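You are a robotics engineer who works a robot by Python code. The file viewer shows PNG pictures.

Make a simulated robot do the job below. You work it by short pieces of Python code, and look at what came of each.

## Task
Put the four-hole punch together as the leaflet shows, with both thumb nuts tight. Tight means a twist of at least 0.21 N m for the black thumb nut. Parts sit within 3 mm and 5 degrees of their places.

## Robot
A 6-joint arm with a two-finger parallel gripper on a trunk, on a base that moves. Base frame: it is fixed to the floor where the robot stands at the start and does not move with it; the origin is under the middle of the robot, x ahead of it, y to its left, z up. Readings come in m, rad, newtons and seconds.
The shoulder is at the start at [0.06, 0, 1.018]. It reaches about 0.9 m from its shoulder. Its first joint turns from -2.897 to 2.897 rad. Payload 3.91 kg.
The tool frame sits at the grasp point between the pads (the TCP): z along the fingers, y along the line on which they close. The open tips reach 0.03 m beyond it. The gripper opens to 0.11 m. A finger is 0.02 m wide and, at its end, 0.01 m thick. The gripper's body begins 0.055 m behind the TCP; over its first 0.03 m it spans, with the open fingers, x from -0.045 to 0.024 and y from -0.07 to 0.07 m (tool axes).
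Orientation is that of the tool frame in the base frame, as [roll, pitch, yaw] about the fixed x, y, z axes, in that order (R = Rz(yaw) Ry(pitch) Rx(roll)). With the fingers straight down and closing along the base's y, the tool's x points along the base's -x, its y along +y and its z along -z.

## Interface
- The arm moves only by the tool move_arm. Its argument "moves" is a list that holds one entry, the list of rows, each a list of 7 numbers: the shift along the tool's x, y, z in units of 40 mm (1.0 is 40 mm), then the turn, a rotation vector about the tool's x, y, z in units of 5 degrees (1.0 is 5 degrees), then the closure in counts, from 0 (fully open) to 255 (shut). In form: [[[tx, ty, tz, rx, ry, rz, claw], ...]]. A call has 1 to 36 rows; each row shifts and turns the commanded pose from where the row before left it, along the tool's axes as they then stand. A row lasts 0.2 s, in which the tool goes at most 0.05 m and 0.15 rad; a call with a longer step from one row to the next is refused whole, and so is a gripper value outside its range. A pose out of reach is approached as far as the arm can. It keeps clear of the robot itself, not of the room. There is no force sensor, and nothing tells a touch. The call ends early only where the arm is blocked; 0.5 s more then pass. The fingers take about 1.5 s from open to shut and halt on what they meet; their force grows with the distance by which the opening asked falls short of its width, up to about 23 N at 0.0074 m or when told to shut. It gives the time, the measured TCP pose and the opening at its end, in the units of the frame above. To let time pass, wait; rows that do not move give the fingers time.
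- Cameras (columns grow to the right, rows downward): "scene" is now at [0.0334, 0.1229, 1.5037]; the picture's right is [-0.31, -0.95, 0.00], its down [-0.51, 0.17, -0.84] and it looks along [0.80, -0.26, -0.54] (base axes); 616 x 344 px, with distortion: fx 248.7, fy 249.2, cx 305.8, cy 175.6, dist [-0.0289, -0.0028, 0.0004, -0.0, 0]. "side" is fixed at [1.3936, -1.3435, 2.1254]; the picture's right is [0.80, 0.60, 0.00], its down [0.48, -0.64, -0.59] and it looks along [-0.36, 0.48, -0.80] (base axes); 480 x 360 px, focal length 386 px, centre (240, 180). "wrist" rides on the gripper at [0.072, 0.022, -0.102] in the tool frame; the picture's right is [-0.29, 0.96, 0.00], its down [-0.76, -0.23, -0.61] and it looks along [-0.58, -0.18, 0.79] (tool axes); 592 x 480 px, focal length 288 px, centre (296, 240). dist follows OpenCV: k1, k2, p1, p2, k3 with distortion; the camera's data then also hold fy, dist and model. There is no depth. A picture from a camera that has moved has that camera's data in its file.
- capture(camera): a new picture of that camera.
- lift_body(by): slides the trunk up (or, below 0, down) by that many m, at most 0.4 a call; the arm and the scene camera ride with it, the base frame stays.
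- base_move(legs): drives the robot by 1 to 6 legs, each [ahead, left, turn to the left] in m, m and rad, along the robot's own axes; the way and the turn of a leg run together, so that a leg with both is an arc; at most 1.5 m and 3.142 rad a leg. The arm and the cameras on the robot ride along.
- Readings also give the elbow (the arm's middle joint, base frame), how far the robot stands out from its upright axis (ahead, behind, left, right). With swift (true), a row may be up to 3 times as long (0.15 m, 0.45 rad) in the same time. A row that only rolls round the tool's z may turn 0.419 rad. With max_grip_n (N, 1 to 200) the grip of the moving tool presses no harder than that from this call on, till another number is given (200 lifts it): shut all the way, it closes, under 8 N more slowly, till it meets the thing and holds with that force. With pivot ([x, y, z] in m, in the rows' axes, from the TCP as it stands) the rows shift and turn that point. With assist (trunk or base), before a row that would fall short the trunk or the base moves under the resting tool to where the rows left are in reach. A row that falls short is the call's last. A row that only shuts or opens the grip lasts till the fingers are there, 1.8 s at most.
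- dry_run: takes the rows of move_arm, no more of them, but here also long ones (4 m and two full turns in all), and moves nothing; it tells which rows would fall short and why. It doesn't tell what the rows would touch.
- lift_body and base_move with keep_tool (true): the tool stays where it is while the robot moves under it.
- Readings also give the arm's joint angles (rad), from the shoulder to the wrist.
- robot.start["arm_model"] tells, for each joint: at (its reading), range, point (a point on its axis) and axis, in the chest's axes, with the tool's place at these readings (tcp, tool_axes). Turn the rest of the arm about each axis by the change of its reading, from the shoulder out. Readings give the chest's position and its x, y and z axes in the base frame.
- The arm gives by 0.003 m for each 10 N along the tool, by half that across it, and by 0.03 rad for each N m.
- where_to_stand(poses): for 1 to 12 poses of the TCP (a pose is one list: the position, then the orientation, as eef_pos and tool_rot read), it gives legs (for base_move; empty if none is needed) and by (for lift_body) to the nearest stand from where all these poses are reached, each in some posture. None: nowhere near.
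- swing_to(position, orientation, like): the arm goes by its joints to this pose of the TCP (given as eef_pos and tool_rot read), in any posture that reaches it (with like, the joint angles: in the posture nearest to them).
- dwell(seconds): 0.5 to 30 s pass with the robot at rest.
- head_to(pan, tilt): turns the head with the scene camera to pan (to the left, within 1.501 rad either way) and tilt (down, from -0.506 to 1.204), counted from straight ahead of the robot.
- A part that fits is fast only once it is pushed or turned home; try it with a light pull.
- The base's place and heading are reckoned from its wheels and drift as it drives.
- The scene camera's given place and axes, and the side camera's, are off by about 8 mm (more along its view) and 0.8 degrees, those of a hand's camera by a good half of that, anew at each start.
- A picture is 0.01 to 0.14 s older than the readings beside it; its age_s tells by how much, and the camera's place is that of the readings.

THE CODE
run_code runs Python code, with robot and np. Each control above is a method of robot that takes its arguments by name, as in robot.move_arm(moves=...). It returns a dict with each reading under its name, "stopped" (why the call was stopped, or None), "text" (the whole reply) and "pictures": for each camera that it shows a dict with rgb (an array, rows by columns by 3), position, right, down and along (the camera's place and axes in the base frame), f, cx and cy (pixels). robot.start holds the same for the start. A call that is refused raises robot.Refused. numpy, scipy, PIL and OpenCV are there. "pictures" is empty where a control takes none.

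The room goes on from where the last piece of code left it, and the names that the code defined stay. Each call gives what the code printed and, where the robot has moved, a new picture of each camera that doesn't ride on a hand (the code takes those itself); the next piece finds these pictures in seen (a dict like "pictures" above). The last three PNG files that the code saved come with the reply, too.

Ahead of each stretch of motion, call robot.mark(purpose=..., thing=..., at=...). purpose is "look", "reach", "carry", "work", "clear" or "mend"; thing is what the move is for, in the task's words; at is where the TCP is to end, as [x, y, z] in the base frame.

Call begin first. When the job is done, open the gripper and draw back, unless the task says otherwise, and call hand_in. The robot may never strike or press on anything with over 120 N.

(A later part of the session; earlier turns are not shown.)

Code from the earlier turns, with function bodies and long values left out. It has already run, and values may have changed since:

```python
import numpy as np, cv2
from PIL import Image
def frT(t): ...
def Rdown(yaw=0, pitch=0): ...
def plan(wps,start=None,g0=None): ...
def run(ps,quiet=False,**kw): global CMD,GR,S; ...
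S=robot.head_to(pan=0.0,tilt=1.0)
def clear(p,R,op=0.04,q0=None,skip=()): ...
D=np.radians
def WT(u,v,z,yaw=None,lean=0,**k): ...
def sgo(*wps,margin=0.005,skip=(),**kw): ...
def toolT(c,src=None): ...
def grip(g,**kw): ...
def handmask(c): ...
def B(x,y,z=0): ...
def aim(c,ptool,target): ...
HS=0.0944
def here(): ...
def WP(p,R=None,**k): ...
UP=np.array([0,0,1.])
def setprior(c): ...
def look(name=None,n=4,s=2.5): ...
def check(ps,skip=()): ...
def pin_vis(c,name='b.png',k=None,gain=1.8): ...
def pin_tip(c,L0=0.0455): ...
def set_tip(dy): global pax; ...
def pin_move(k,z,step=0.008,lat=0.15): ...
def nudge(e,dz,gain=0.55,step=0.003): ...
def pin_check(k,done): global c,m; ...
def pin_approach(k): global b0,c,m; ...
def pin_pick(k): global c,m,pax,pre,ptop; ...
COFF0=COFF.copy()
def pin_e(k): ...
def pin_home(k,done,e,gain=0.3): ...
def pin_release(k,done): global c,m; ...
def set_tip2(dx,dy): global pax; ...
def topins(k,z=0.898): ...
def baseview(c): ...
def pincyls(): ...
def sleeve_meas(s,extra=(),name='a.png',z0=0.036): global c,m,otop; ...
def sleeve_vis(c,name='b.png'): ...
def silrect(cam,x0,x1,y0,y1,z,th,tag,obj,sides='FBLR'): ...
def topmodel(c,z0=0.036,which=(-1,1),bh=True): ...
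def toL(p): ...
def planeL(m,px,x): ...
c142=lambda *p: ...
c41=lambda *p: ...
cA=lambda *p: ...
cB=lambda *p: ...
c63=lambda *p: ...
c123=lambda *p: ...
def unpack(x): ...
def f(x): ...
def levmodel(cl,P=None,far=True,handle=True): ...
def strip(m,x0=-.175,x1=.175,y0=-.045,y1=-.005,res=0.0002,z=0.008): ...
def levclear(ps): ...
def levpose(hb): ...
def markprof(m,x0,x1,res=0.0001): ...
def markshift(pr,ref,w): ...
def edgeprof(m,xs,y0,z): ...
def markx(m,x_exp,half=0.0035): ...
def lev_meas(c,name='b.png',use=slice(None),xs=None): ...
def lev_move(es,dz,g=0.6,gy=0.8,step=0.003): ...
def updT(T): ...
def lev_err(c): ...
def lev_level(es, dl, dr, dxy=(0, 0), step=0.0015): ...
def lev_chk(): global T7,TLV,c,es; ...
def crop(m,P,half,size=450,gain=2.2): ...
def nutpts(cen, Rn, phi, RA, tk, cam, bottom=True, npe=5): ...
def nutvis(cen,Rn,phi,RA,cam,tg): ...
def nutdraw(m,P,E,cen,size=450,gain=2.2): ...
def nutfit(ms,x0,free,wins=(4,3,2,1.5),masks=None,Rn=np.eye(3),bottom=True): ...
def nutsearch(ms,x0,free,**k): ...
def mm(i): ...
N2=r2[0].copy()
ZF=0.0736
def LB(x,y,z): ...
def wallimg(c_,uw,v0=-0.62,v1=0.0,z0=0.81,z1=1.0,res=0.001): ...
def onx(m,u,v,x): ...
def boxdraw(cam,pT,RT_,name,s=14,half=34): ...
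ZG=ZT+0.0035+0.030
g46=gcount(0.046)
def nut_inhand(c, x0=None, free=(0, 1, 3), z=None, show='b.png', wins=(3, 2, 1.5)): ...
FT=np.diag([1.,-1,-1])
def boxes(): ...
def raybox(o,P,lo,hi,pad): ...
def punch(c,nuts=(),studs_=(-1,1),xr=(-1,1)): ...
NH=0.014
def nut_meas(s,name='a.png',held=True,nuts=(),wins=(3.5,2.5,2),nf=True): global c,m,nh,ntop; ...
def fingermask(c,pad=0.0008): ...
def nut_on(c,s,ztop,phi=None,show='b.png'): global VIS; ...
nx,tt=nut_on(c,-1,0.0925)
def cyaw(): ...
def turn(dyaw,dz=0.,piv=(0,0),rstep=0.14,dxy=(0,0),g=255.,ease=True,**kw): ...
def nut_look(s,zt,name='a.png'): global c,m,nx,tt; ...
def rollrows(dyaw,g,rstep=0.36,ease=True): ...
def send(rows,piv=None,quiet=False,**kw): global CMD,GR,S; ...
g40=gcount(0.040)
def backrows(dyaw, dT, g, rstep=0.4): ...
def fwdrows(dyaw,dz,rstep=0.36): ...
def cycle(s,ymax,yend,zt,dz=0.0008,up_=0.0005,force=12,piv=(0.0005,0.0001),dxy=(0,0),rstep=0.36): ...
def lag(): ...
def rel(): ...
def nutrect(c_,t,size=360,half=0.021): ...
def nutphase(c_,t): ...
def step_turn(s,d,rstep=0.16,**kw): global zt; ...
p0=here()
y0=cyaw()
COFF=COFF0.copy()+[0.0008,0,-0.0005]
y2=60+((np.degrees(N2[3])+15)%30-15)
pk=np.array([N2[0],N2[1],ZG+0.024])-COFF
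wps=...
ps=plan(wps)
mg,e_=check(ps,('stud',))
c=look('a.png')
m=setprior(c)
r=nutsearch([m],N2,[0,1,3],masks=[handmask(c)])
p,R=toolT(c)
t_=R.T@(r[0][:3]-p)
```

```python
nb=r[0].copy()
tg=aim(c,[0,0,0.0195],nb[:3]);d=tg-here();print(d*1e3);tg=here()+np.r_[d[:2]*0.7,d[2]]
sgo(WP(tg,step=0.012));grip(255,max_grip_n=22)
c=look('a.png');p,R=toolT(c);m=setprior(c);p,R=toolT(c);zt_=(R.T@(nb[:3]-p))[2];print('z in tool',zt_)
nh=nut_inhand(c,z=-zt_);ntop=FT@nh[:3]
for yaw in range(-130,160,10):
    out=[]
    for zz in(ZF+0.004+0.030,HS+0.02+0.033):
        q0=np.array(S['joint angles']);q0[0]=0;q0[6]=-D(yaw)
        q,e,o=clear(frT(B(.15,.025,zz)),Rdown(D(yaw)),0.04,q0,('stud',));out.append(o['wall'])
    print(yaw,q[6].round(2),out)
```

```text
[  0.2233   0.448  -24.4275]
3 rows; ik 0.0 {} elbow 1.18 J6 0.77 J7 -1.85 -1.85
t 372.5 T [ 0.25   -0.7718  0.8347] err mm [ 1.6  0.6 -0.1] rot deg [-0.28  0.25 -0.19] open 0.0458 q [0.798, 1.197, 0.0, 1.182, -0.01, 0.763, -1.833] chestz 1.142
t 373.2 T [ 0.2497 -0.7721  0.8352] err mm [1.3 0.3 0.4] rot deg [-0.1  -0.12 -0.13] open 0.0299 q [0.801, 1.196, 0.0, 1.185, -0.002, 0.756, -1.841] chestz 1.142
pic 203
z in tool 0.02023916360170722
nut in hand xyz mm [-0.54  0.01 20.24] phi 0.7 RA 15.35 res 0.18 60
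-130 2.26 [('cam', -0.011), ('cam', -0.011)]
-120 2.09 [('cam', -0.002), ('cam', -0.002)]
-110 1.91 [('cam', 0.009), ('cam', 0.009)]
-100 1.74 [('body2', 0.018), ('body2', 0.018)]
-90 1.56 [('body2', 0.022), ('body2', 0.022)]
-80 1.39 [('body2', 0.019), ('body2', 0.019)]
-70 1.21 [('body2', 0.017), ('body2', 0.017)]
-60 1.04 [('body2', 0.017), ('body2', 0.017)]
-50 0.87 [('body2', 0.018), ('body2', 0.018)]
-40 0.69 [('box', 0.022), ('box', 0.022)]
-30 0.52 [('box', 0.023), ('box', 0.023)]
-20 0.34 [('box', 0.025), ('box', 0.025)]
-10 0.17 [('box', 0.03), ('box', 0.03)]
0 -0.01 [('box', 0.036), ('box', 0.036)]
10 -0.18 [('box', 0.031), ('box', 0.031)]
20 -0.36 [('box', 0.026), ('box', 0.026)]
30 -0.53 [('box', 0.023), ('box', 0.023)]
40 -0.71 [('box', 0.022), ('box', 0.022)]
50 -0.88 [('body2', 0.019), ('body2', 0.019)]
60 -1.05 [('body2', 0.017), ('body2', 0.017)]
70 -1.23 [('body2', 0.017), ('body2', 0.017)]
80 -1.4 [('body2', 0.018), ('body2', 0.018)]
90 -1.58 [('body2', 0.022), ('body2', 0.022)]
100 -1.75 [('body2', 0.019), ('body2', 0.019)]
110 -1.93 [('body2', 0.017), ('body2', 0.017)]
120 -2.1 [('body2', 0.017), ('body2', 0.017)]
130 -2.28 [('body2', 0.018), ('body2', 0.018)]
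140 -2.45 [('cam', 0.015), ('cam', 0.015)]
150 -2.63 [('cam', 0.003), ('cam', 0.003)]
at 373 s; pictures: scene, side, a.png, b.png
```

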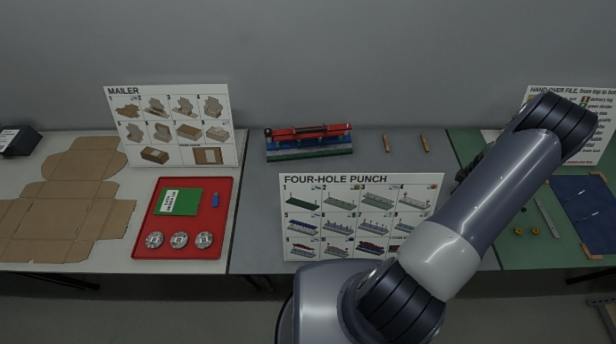

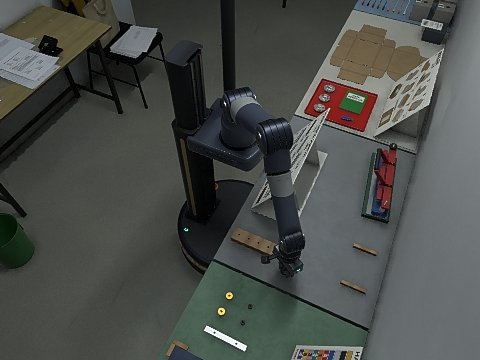

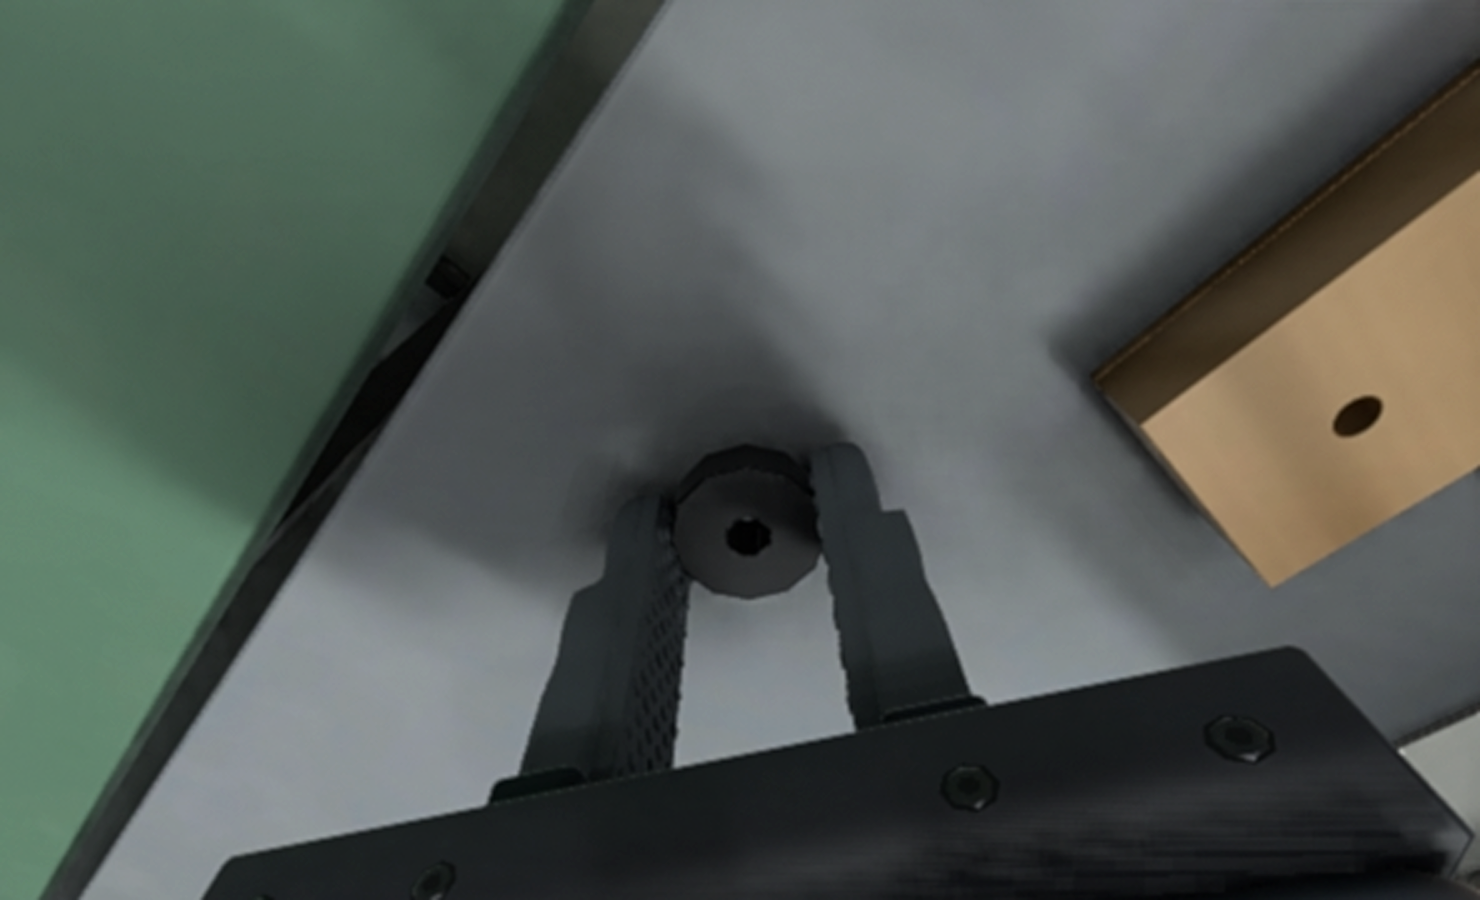

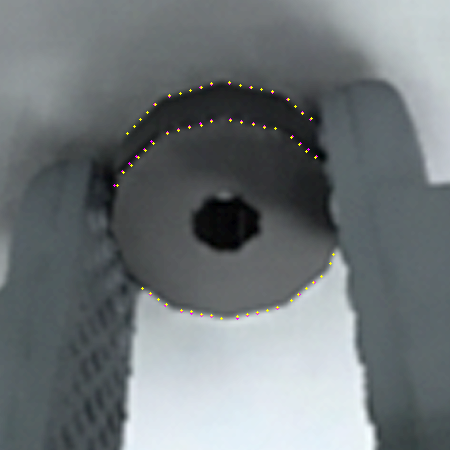

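```python
COFF=np.array([0.0027,0.0010,-0.0022]);tip=B(.15,.025,HS);YA=135
tg=tip+(0.016+NH+ntop[2])*UP-COFF
robot.mark(purpose='carry',thing='black thumb nut',at=[float(x) for x in frT(tip+(NH+ntop[2]-0.0155)*UP)])
p0=here()
sgo(WT(p0[0]+0.003,p0[1]+0.003,p0[2]+0.045,y2,r=0.02,step=0.03),WT(0.35,-0.60,0.96,90,r=0.05,step=0.046),WT(tg[0]-0.014,tg[1]-0.014,tg[2]+0.016,YA-3,r=0.012,step=0.042),WT(*tg,YA,step=0.012),margin=0.012,skip=('stud',))
e=nut_meas(1)
```

```text
15 rows; ik 0.0 {'wall': ('body2', 0.023)} elbow 0.8 J6 0.79 J7 -2.36 -1.84
t 377.2 T [ 0.4961 -0.3902  0.9649] err mm [ 2.8  0.9 -2. ] rot deg [-0.12 -0.12 -0.26] open 0.0299 q [0.012, 1.145, 0.0, 0.796, -0.002, 1.197, -2.358] chestz 1.1411
pic 204
nut in hand xyz mm [-0.48  0.01 20.24] phi 0.4 RA 15.35 res 0.19 60
loc 204 n 279 med 0.29 tool [ 0.4959 -0.3894  0.9643] d prior [-0.16  0.82 -0.48] [-0.11 -0.05 -0.05] sd [0.2  0.23 0.32] act-cmd [ 2.64  1.77 -2.61]
{'S1a': (2, -0.71), 'S1b': (1, -0.4), 'baB': (41, -0.19), 'baF': (32, 0.02), 'baRb': (42, 0.11), 'blBb': (19, 0.15), 'blF': (5, -0.14), 'blRb': (23, 0.05), 'frBb': (10, 0.35), 'frF': (7, -0.87), 'frRb': (10, -1.2), 'grB': (29, 0.52), 'grF': (9, 0.55), 'grRb': (32, -0.99), 'prBb': (6, -1.18), 'prF': (11, -0.46)}
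bore bottom vs stud tip [-1.   -0.15 15.59] tilt [ 0.2  -0.22]
at 377 s; pictures: scene, side, b.png, a.png
```

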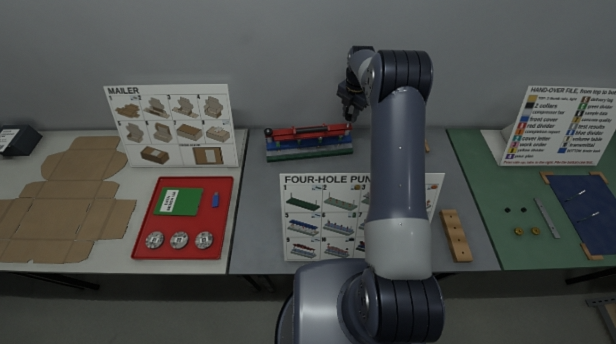

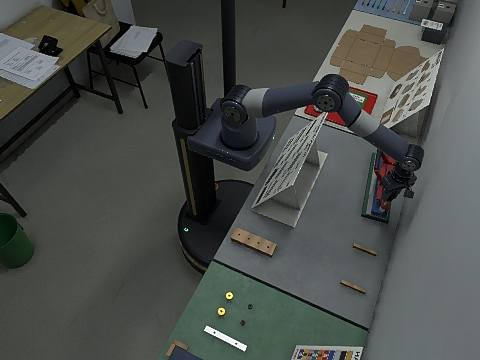

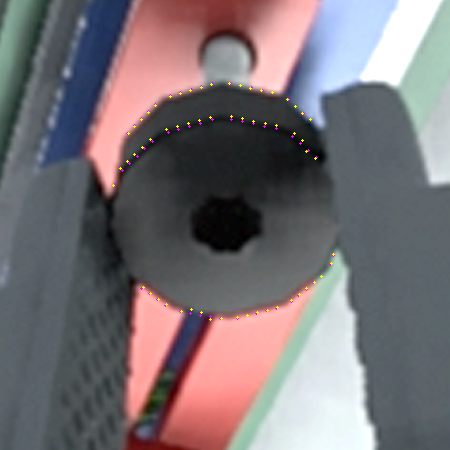

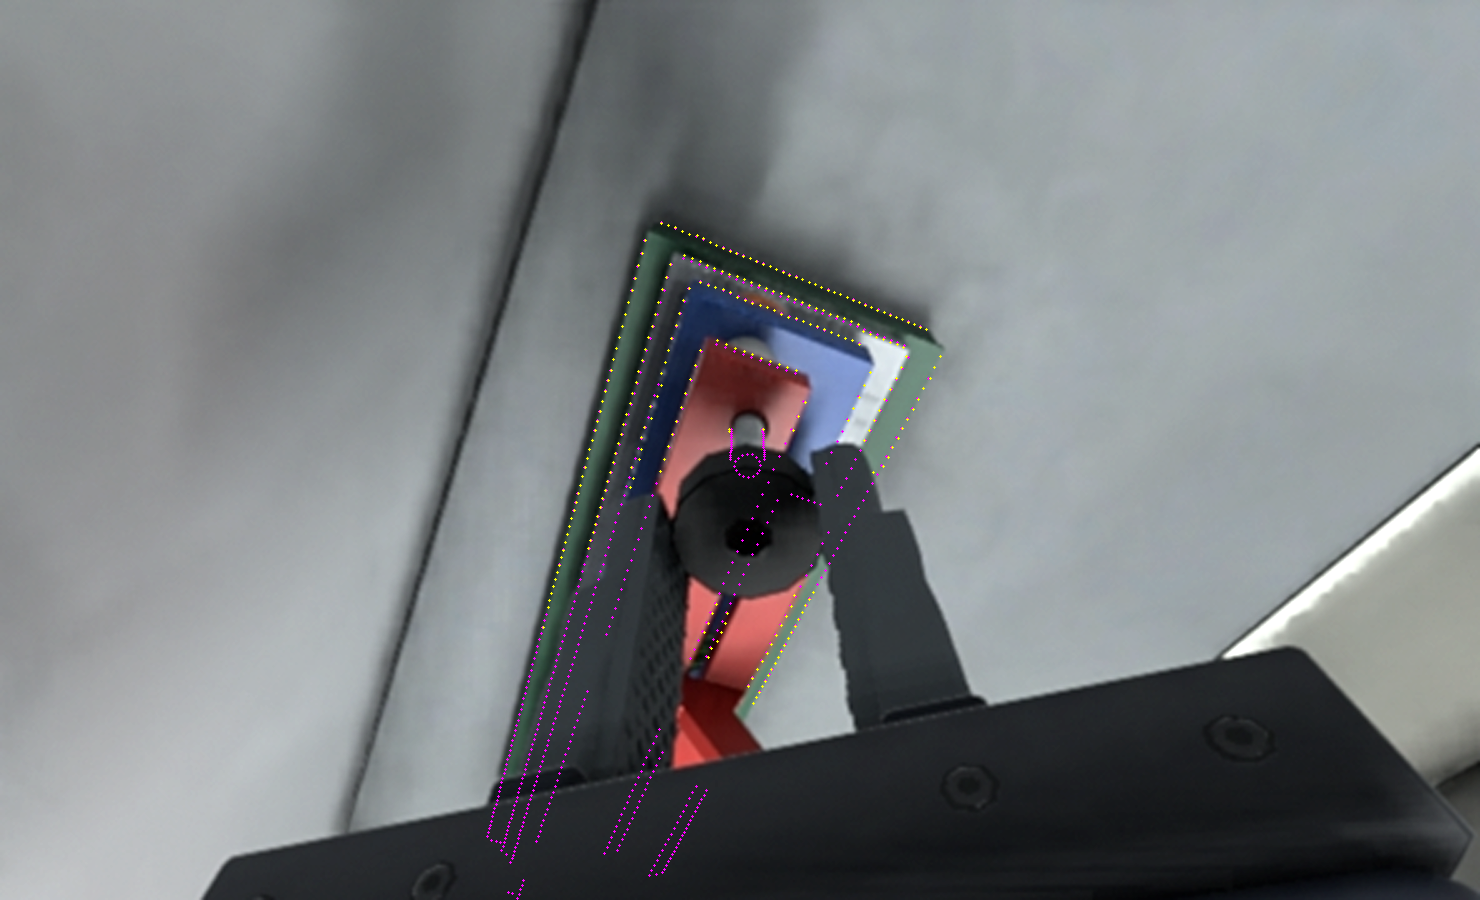

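```python
nudge(e,-(e[2]-0.0015),gain=0.55,step=0.008)
e=nut_meas(1)
```

```text
nudge [  0.1548  -0.5329 -14.0892]
2 rows; ik 0.0 {'wall': ('body2', 0.023), 'stud': ('f', 0.013)} elbow 0.81 J6 1.17 J7 -2.37 -2.37
t 378.1 T [ 0.4959 -0.3904  0.9497] err mm [ 2.4  1.3 -3.2] rot deg [-0.17 -0.09  0.08] open 0.0299 q [0.012, 1.169, 0.0, 0.796, -0.002, 1.176, -2.368] chestz 1.1411
pic 205
nut in hand xyz mm [-0.11  0.16 20.24] phi 1.4 RA 15.35 res 0.33 60
loc 205 n 288 med 0.31 tool [ 0.4958 -0.3899  0.9495] d prior [-0.48  0.85 -0.88] [-0.1   0.    0.02] sd [0.17 0.21 0.29] act-cmd [ 2.3   1.77 -3.35]
{'baB': (59, -0.19), 'baF': (30, 0.02), 'baRb': (41, 0.08), 'blBb': (17, 0.23), 'blF': (3, -0.13), 'blRb': (23, 0.09), 'frBb': (8, 0.43), 'frF': (8, -0.76), 'frRb': (10, -1.24), 'grB': (26, 0.71), 'grF': (8, 0.6), 'grRb': (32, -1.21), 'prBb': (9, -0.47), 'prF': (14, -0.15)}
bore bottom vs stud tip [-0.11 -0.41  0.76] tilt [ 0.02 -0.26]
at 378 s; pictures: scene, side, b.png, a.png
```

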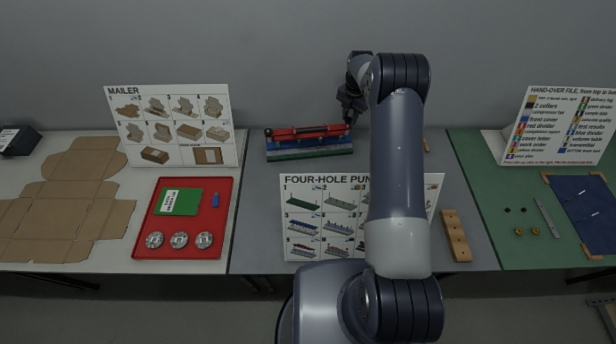

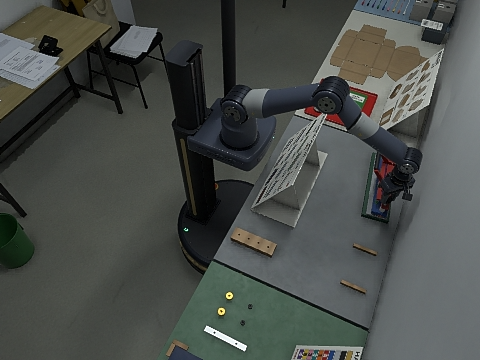

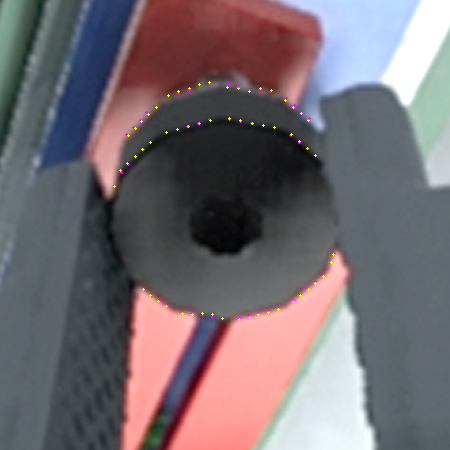

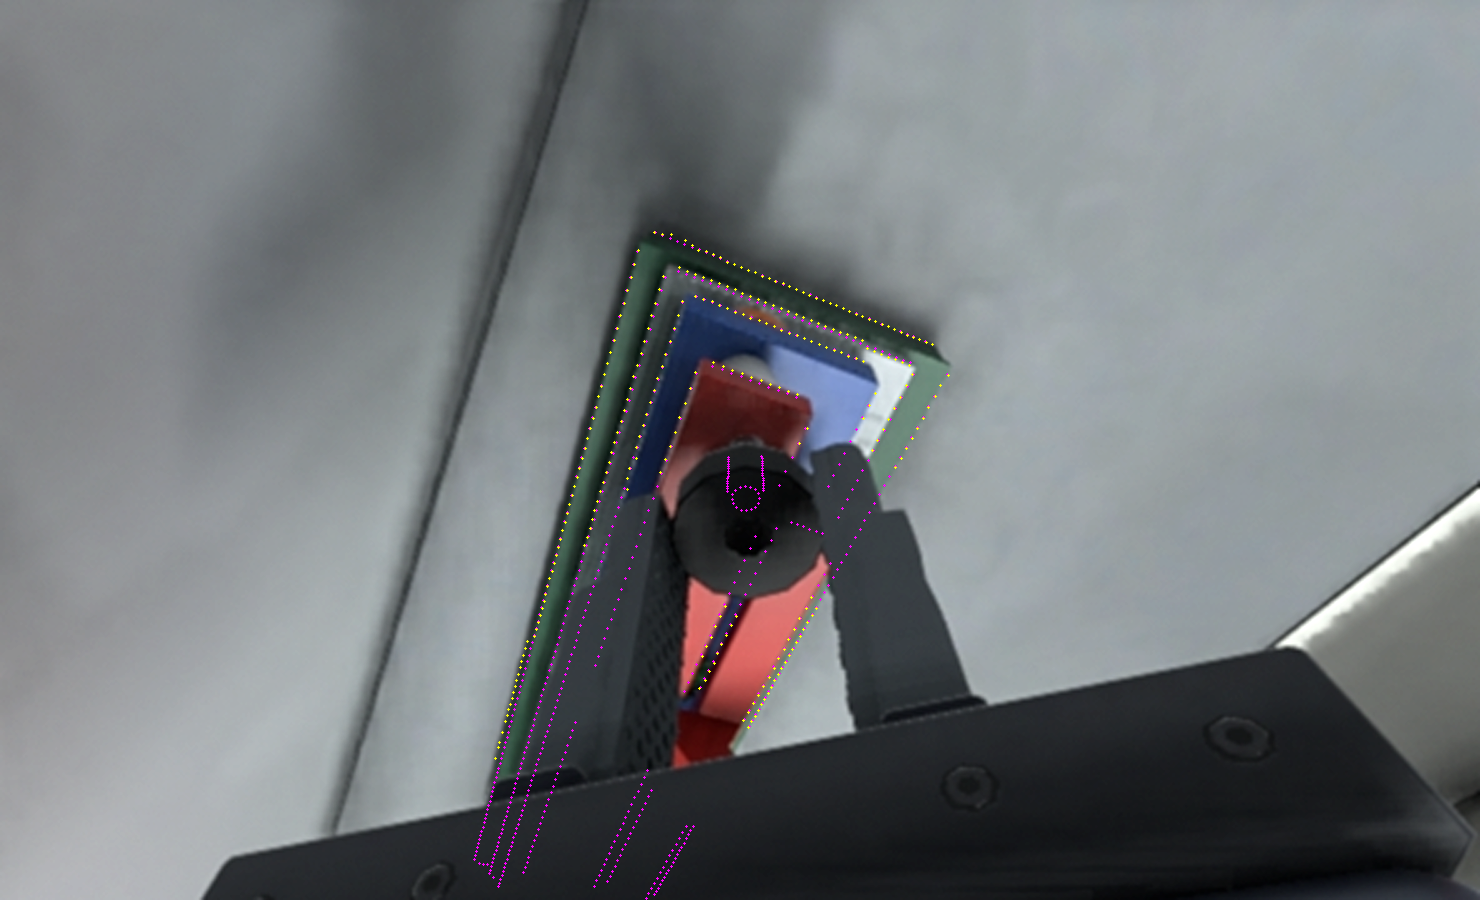

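```python
nudge(e+[-0.0003,0,0],-0.0055,gain=0.5,step=0.0025)
e=nut_meas(1);lz=(c['ref'][0]-c['cmd'])[2]
if lz<-0.0015 and e[2]<-0.003:
    nudge(e,-(e[2]+0.0157)-0.0015,gain=0.3,step=0.0035)
    e=nut_meas(1)
```

```text
nudge [ 0.2323 -0.1748 -5.5   ]
3 rows; ik 0.0 {'wall': ('body2', 0.022), 'stud': ('f', 0.01)} elbow 0.81 J6 1.16 J7 -2.37 -2.37
t 379.0 T [ 0.4966 -0.3903  0.9465] err mm [ 2.9  1.6 -0.9] rot deg [-0.22 -0.06  0.02] open 0.0299 q [0.012, 1.175, 0.0, 0.796, -0.003, 1.169, -2.365] chestz 1.1411
pic 206
nut in hand xyz mm [-0.07  0.2  20.24] phi 1.4 RA 15.35 res 0.31 60
loc 206 n 283 med 0.31 tool [ 0.4957 -0.3897  0.9458] d prior [-0.64  0.89 -0.09] [-0.11  0.01  0.02] sd [0.17 0.2  0.28] act-cmd [ 2.05  2.19 -1.54]
{'baB': (56, -0.18), 'baF': (29, 0.06), 'baRb': (41, 0.1), 'blBb': (16, 0.25), 'blF': (3, 0.05), 'blRb': (23, -0.01), 'frBb': (8, 0.4), 'frF': (7, -0.71), 'frRb': (10, -1.15), 'grB': (26, 0.71), 'grF': (8, 0.63), 'grRb': (32, -1.22), 'prBb': (10, -0.47), 'prF': (14, -0.21)}
bore bottom vs stud tip [-0.25 -0.42 -2.93] tilt [-0.   -0.34]
at 379 s; pictures: scene, side, b.png, a.png
```

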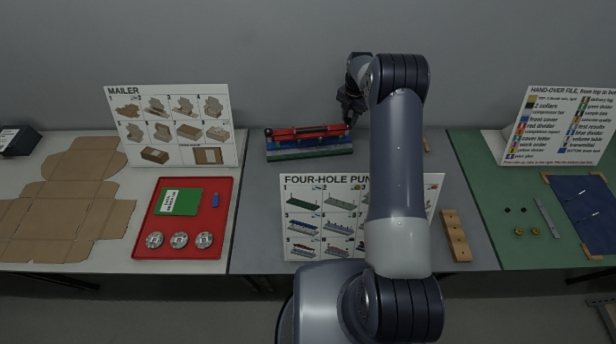

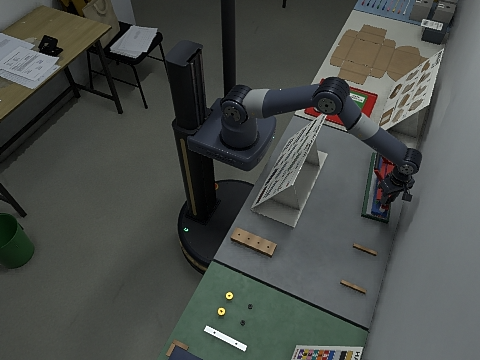

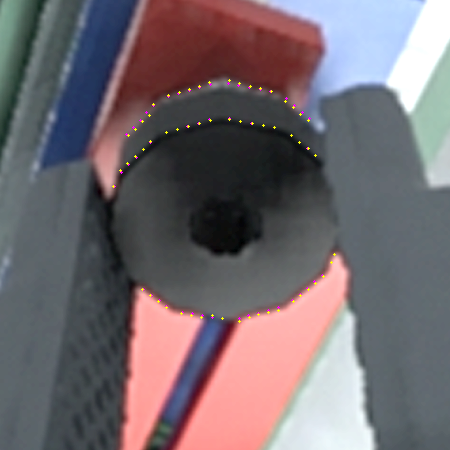

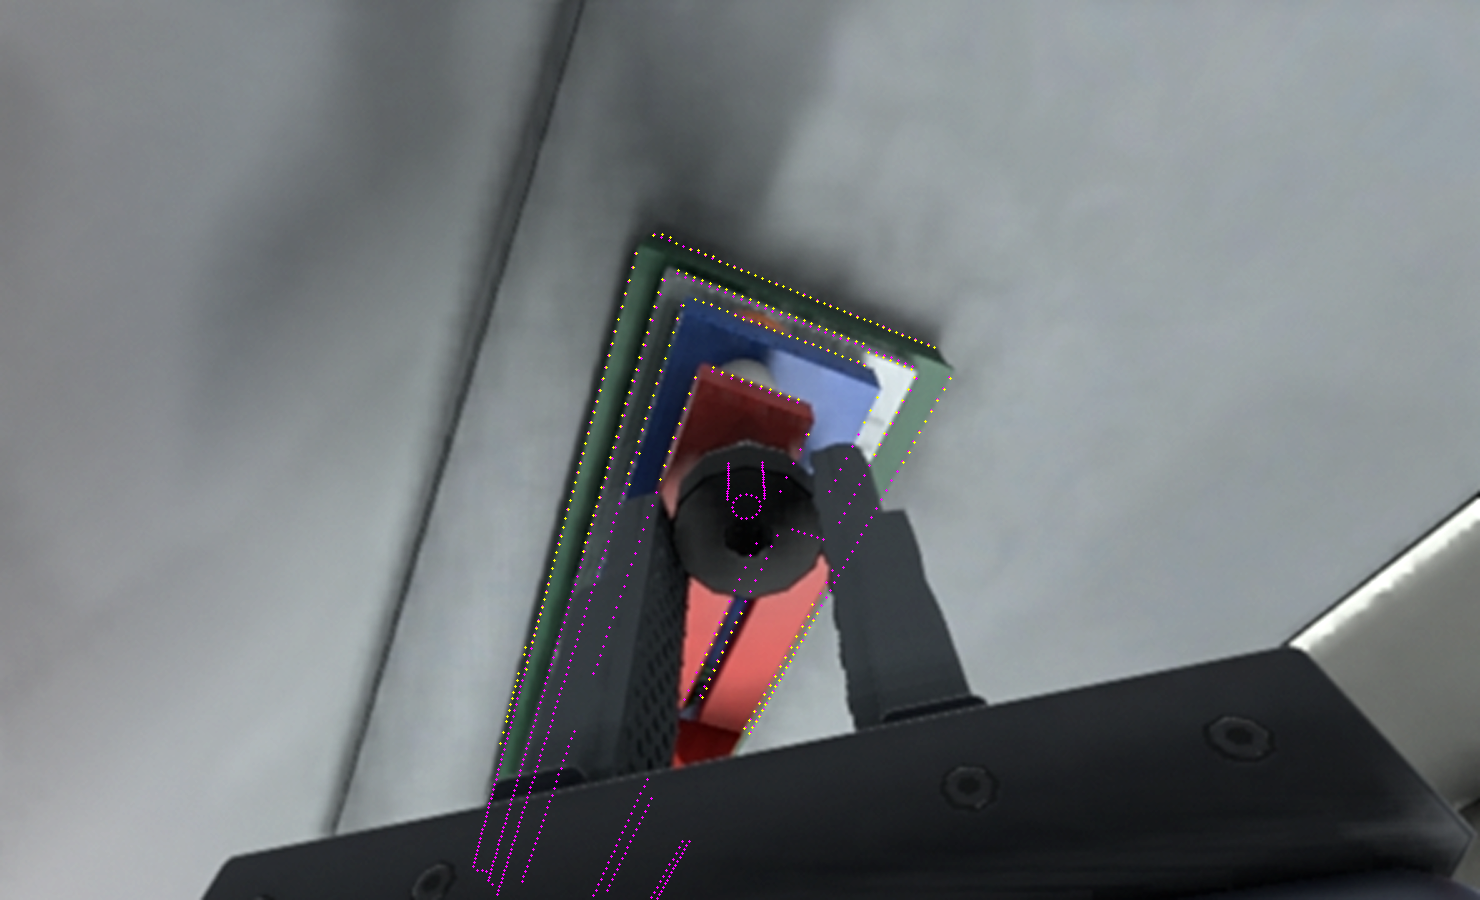

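```python
nudge(e+[-0.0002,0,0],-0.004,gain=0.5,step=0.002)
e=nut_meas(1)
```

```text
nudge [ 0.238  -0.1942 -4.    ]
3 rows; ik 0.0 {'wall': ('body2', 0.022), 'stud': ('f', 0.009)} elbow 0.81 J6 1.16 J7 -2.37 -2.37
t 379.8 T [ 0.4973 -0.3916  0.9426] err mm [ 3.3  0.5 -0.8] rot deg [-0.22 -0.06  0.02] open 0.0299 q [0.014, 1.18, 0.0, 0.798, -0.002, 1.164, -2.367] chestz 1.1411
pic 207
nut in hand xyz mm [ 0.    0.08 20.24] phi -0.1 RA 15.35 res 0.27 59
loc 207 n 261 med 0.27 tool [ 0.4957 -0.3903  0.9419] d prior [-1.37  0.96  0.1 ] [-0.13 -0.03 -0.05] sd [0.18 0.21 0.3 ] act-cmd [ 1.75  1.72 -1.43]
{'baB': (55, -0.15), 'baF': (9, -0.19), 'baRb': (42, 0.1), 'blBb': (15, 0.19), 'blF': (3, -0.11), 'blRb': (23, 0.04), 'frBb': (7, 0.33), 'frF': (8, -0.61), 'frRb': (10, -1.32), 'grBb': (25, 0.69), 'grF': (8, 0.68), 'grRb': (32, -1.29), 'prBb': (11, -0.23), 'prF': (13, -0.03)}
bore bottom vs stud tip [ 0.36 -0.41 -6.82] tilt [ 0.03 -0.3 ]
at 380 s; pictures: scene, side, b.png, a.png
```

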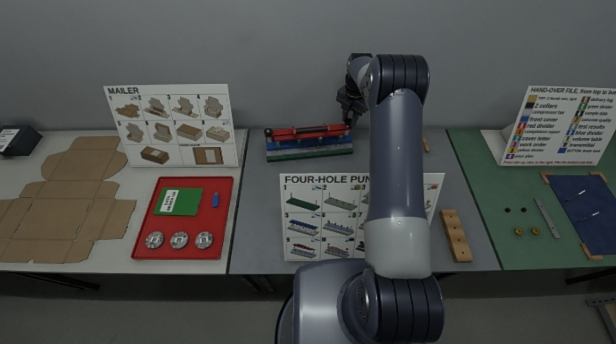

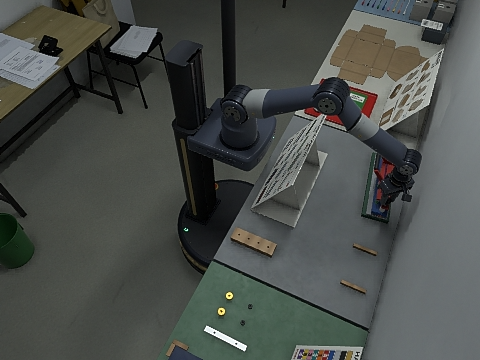

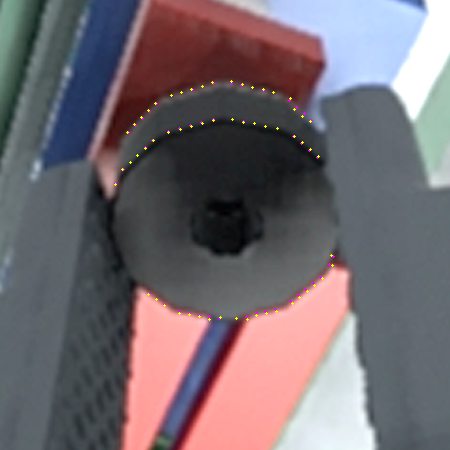

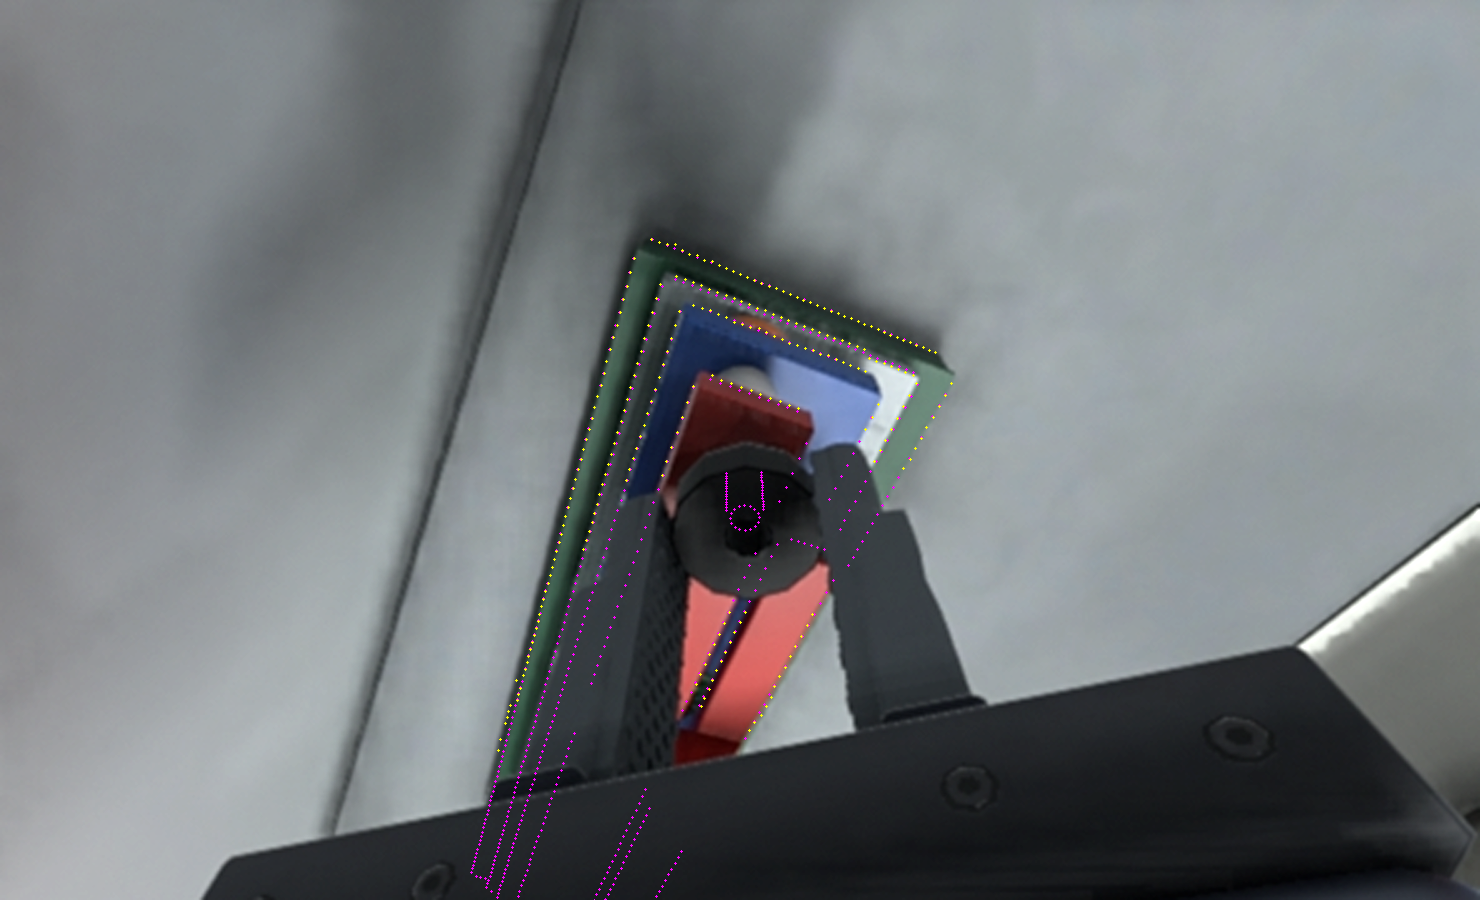

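```python
nudge(e,-0.0102,gain=0.3,step=0.003)
e=nut_meas(1,name=None)
zt=nut_look(1,0.0927);print(nutphase(c,tt));Image.fromarray(nutrect(c,tt,420)).save('c.png')
```

```text
nudge [  0.1085   0.1238 -10.2   ]
5 rows; ik 0.0 {'wall': ('body2', 0.022), 'stud': ('f', 0.009)} elbow 0.81 J6 1.14 J7 -2.37 -2.37
t 381.0 T [ 0.4971 -0.3909  0.9339] err mm [3.  1.  0.7] rot deg [-0.28  0.05 -0.15] open 0.0292 q [0.012, 1.197, 0.0, 0.792, -0.002, 1.152, -2.361] chestz 1.1411
pic 208
nut in hand xyz mm [-0.09  0.2  20.24] phi 4.3 RA 15.35 res 0.24 58
loc 208 n 256 med 0.31 tool [ 0.4961 -0.3896  0.9326] d prior [-0.46  1.39  0.37] [-0.14 -0.02 -0.03] sd [0.17 0.19 0.28] act-cmd [ 2.06  2.36 -0.6 ]
{'baB': (58, -0.17), 'baF': (9, -0.09), 'baRb': (38, 0.11), 'blBb': (14, 0.23), 'blF': (3, 0.11), 'blRb': (23, 0.06), 'frBb': (6, 0.39), 'frF': (10, -0.55), 'frRb': (10, -1.19), 'grB': (23, 0.84), 'grF': (8, 0.77), 'grRb': (32, -1.37), 'prBb': (13, -0.01), 'prF': (9, -0.12)}
bore bottom vs stud tip [ -0.28  -0.11 -16.19] tilt [-0.07 -0.41]
pic 209
loc 209 n 254 med 0.31 tool [ 0.4961 -0.3896  0.9326] d prior [-0.46  1.38  0.38] [-0.14 -0.02 -0.04] sd [0.17 0.19 0.28] act-cmd [ 2.06  2.36 -0.59]
tip dev [-0.11 -0.03] r 3.1 | nut top z 92.80 gap 5.20 phi 19.3 vs tool 4.5 in tool [ 0.15  0.31 19.67] side [ 0.02 -0.02] res 0.19
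[array([0.29, 6.  ]), array([0.22, 3.25])]
at 381 s; pictures: scene, side, a.png, b.png, c.png
```

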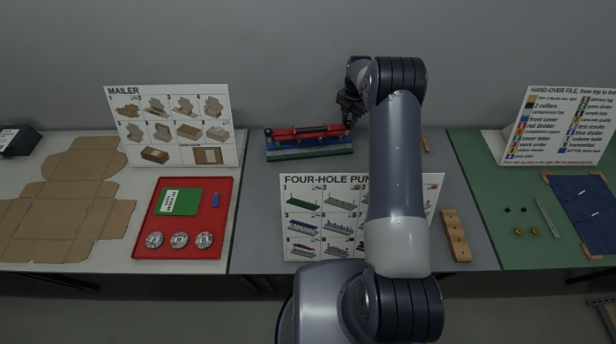

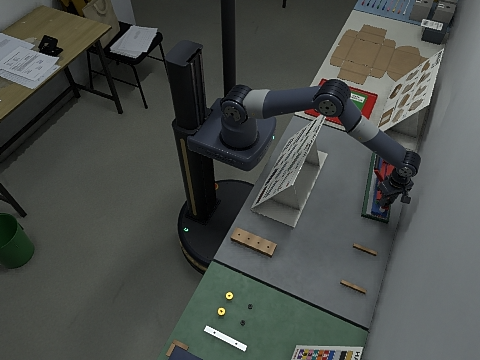

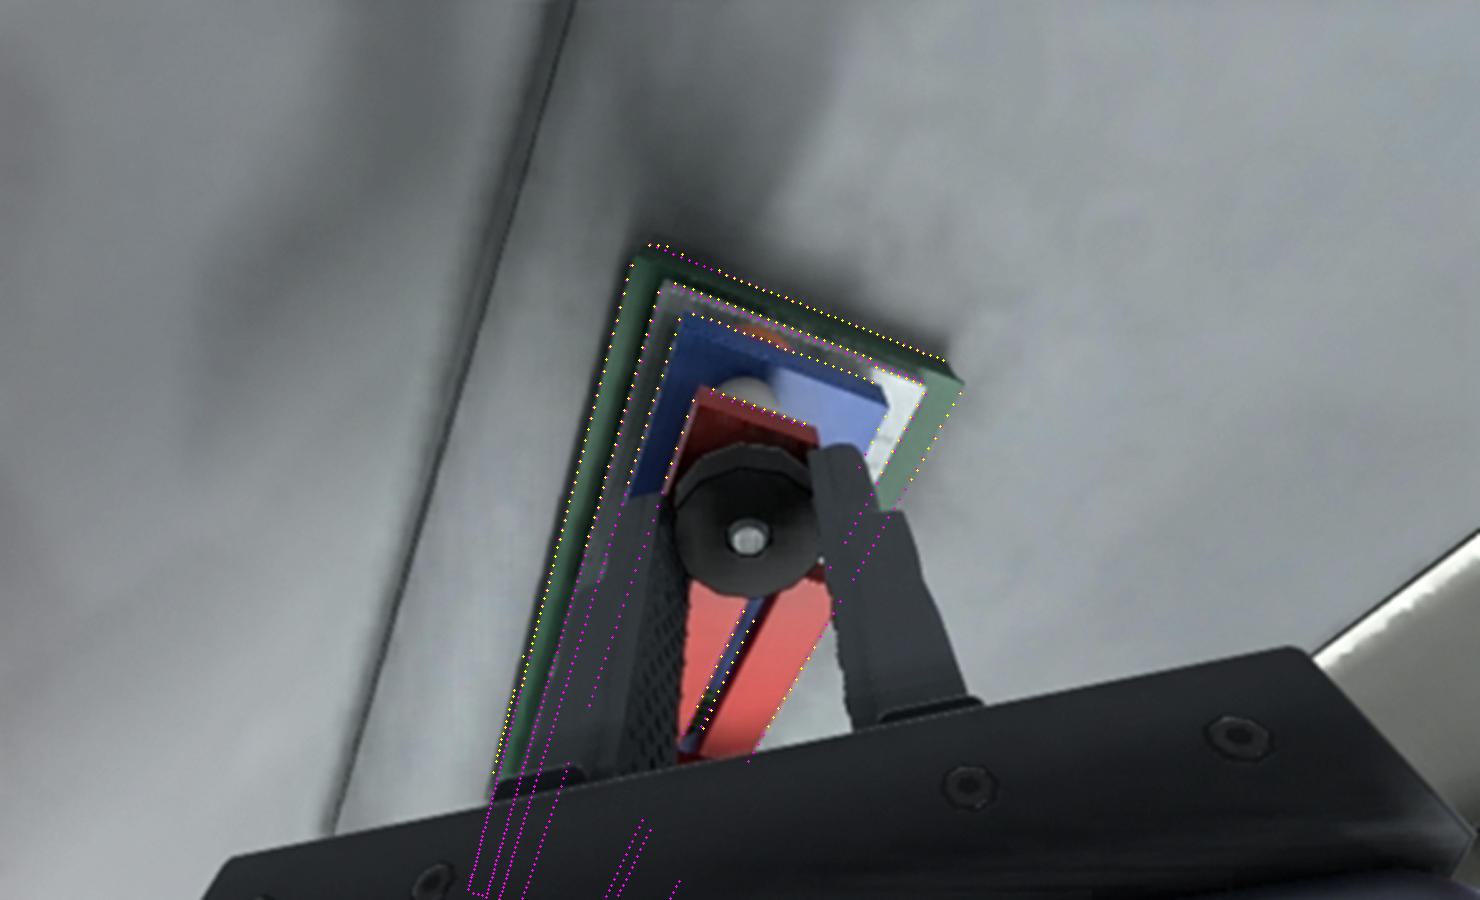

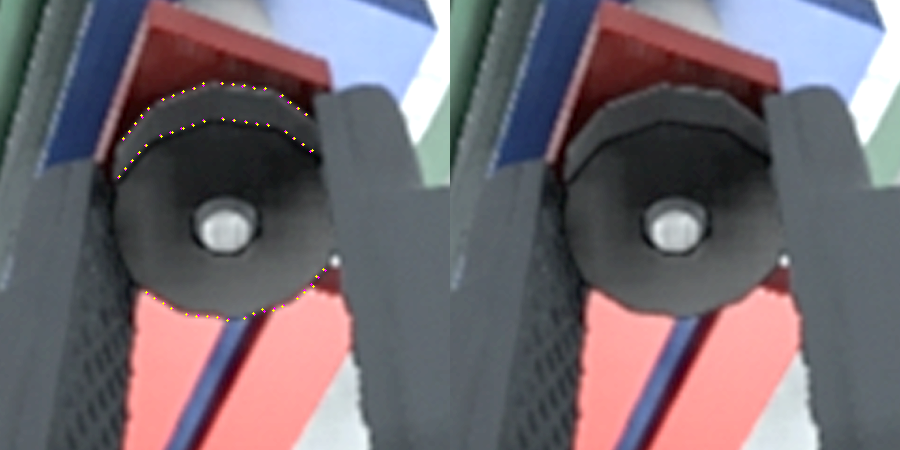

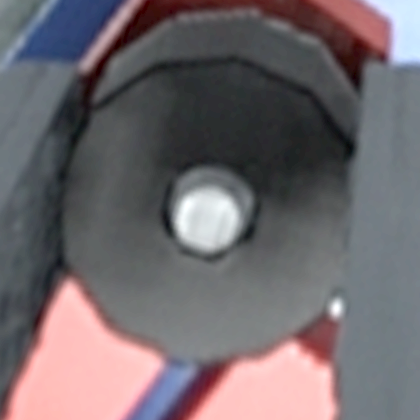

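```python
robot.mark(purpose='work',thing='black thumb nut',at=[float(x) for x in frT(B(.15,.025,ZF+NH+0.0195))])
PIV=(0.0001,0.0001);YE=-103.5
TOT=cyaw()-YE
send(fwdrows(YE-cyaw(),0.0,0.3),piv=PIV)
zt=nut_look(1,0.092);o=nutphase(c,tt);print(o)
```

```text
15 rows; ik 0.0 {'wall': ('body2', 0.018), 'handle': ('body', 0.049)} elbow 0.81 J6 1.14 J7 -2.23 1.8
t 384.4 T [ 0.4956 -0.3894  0.932 ] err mm [ 1.7  2.7 -1.2] rot deg [ 0.01  0.15 -0.47] open 0.0288 q [0.012, 1.197, 0.0, 0.794, 0.0, 1.15, 1.805] chestz 1.1411
pic 210
loc 210 n 168 med 0.27 tool [ 0.4954 -0.3898  0.9311] d prior [-0.36  0.64 -0.62] [ 0.01 -0.25  0.13] sd [0.14 0.23 0.26] act-cmd [ 1.53  2.35 -2.05]
tip dev [-0.62  0.01] r 3.11 | nut top z 92.32 gap 4.72 phi 23.2 vs tool 7.1 in tool [ 0.35  0.38 18.68] side [ 0.18 -0.11] res 0.19
[array([0.03, 6.  ]), array([0.3, 7. ])]
at 384 s; pictures: scene, side, a.png, b.png
```

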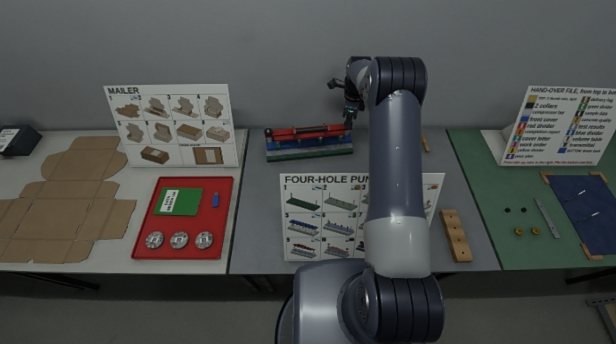

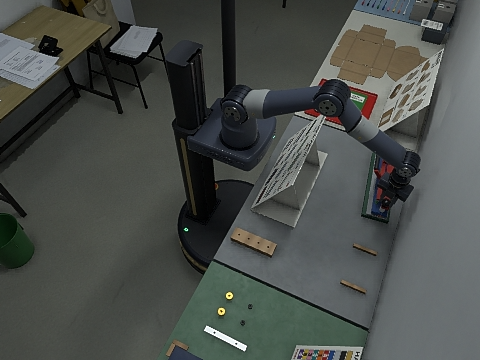

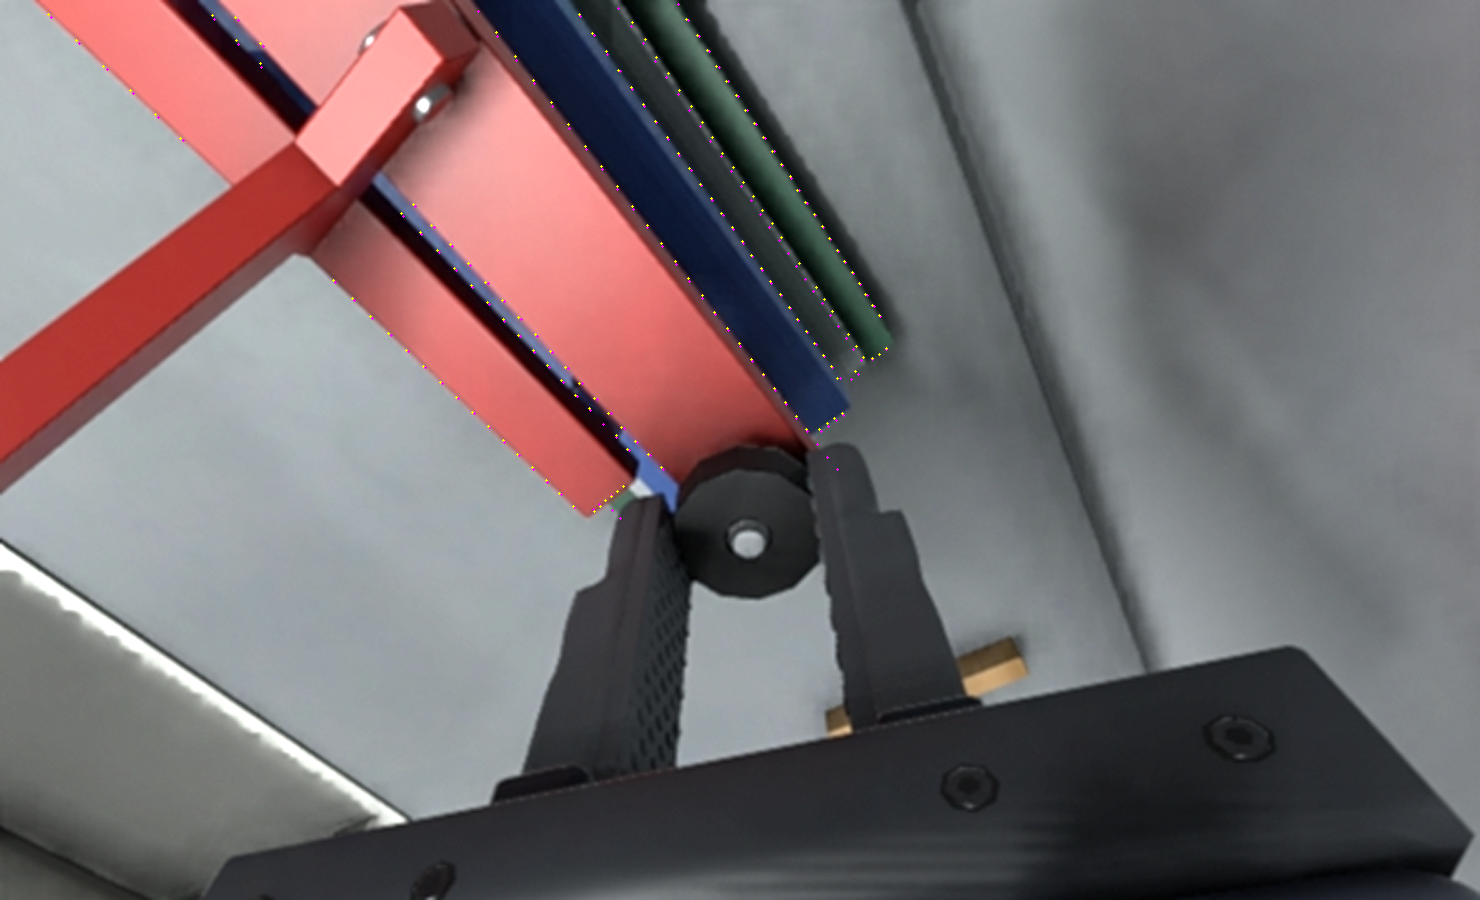

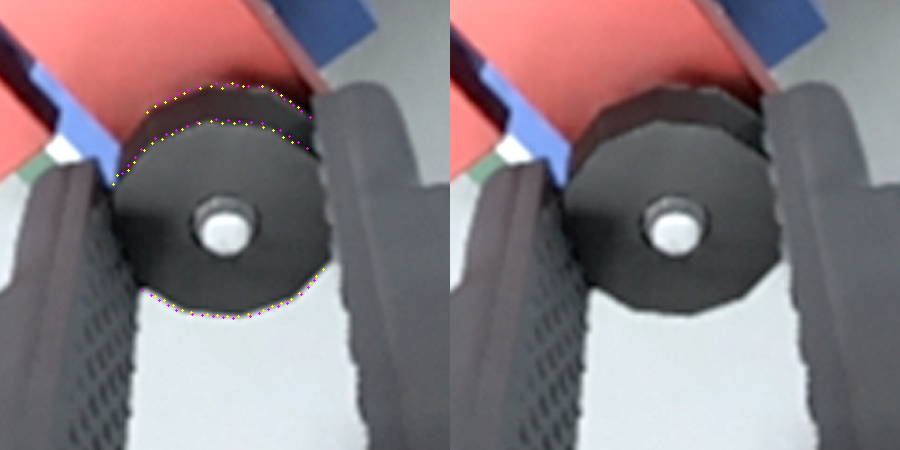

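```python
send([[0,0,0,0,0,0,g40]]+backrows(240,[-0.0004,0.0003,0.0005],g40),piv=PIV)
zt=nut_look(1,0.092,name=None);print(nutphase(c,tt))
assert np.hypot(tt[0],tt[1])<0.0013
PIV=(float(tt[0]*0.5),0.0001)
send([[0,0,0,0,0,0,255.]]+fwdrows(-240,0.0007),piv=PIV,max_grip_n=12);TOT+=240
zt=nut_look(1,0.0912);print(nutphase(c,tt),TOT)
```

```text
13 rows; ik 0.0 {'wall': ('cam', 0.019), 'handle': ('body', 0.048)} elbow 0.81 J6 1.14 J7 -2.39 1.79
t 387.7 T [ 0.4954 -0.3912  0.932 ] err mm [ 1.8  0.4 -1.7] rot deg [-0.13  0.08  0.13] open 0.0396 q [0.012, 1.197, 0.0, 0.792, -0.002, 1.152, -2.393] chestz 1.1411
pic 211
loc 211 n 224 med 0.3 tool [ 0.4959 -0.3896  0.932 ] d prior [-0.25  1.46  0.26] [-0.14  0.   -0.05] sd [0.18 0.19 0.29] act-cmd [ 2.28  2.02 -1.69]
tip dev [0.09 0.14] r 3.07 | nut top z 92.01 gap 4.41 phi 22.5 vs tool 5.9 in tool [ 0.56  0.17 19.85] side [-0.03 -0.02] res 0.13
[array([0.25, 7.  ]), array([0.13, 5.75])]
14 rows; ik 0.0 {'wall': ('body2', 0.018), 'handle': ('body', 0.048)} elbow 0.81 J6 1.14 J7 -2.39 1.8
t 391.3 T [ 0.4954 -0.3923  0.9317] err mm [ 1.8 -0.2 -1.3] rot deg [-0.28  0.1  -0.3 ] open 0.029 q [0.014, 1.199, 0.0, 0.796, -0.005, 1.148, 1.803] chestz 1.1411
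pic 212
loc 212 n 164 med 0.28 tool [ 0.4948 -0.3923  0.9305] d prior [-1.08 -0.49 -1.02] [-0.01 -0.18  0.18] sd [0.14 0.21 0.27] act-cmd [ 1.21 -0.17 -2.45]
tip dev [-0.57 -0.09] r 3.11 | nut top z 91.49 gap 3.89 phi 11.1 vs tool -5.3 in tool [ 2.97  0.31 18.9 ] side [-0.42 -0.16] res 0.15
[array([ 0.04, -6.75]), array([ 0.24, -9.25])] 478.5
at 391 s; pictures: scene, side, a.png, b.png
```

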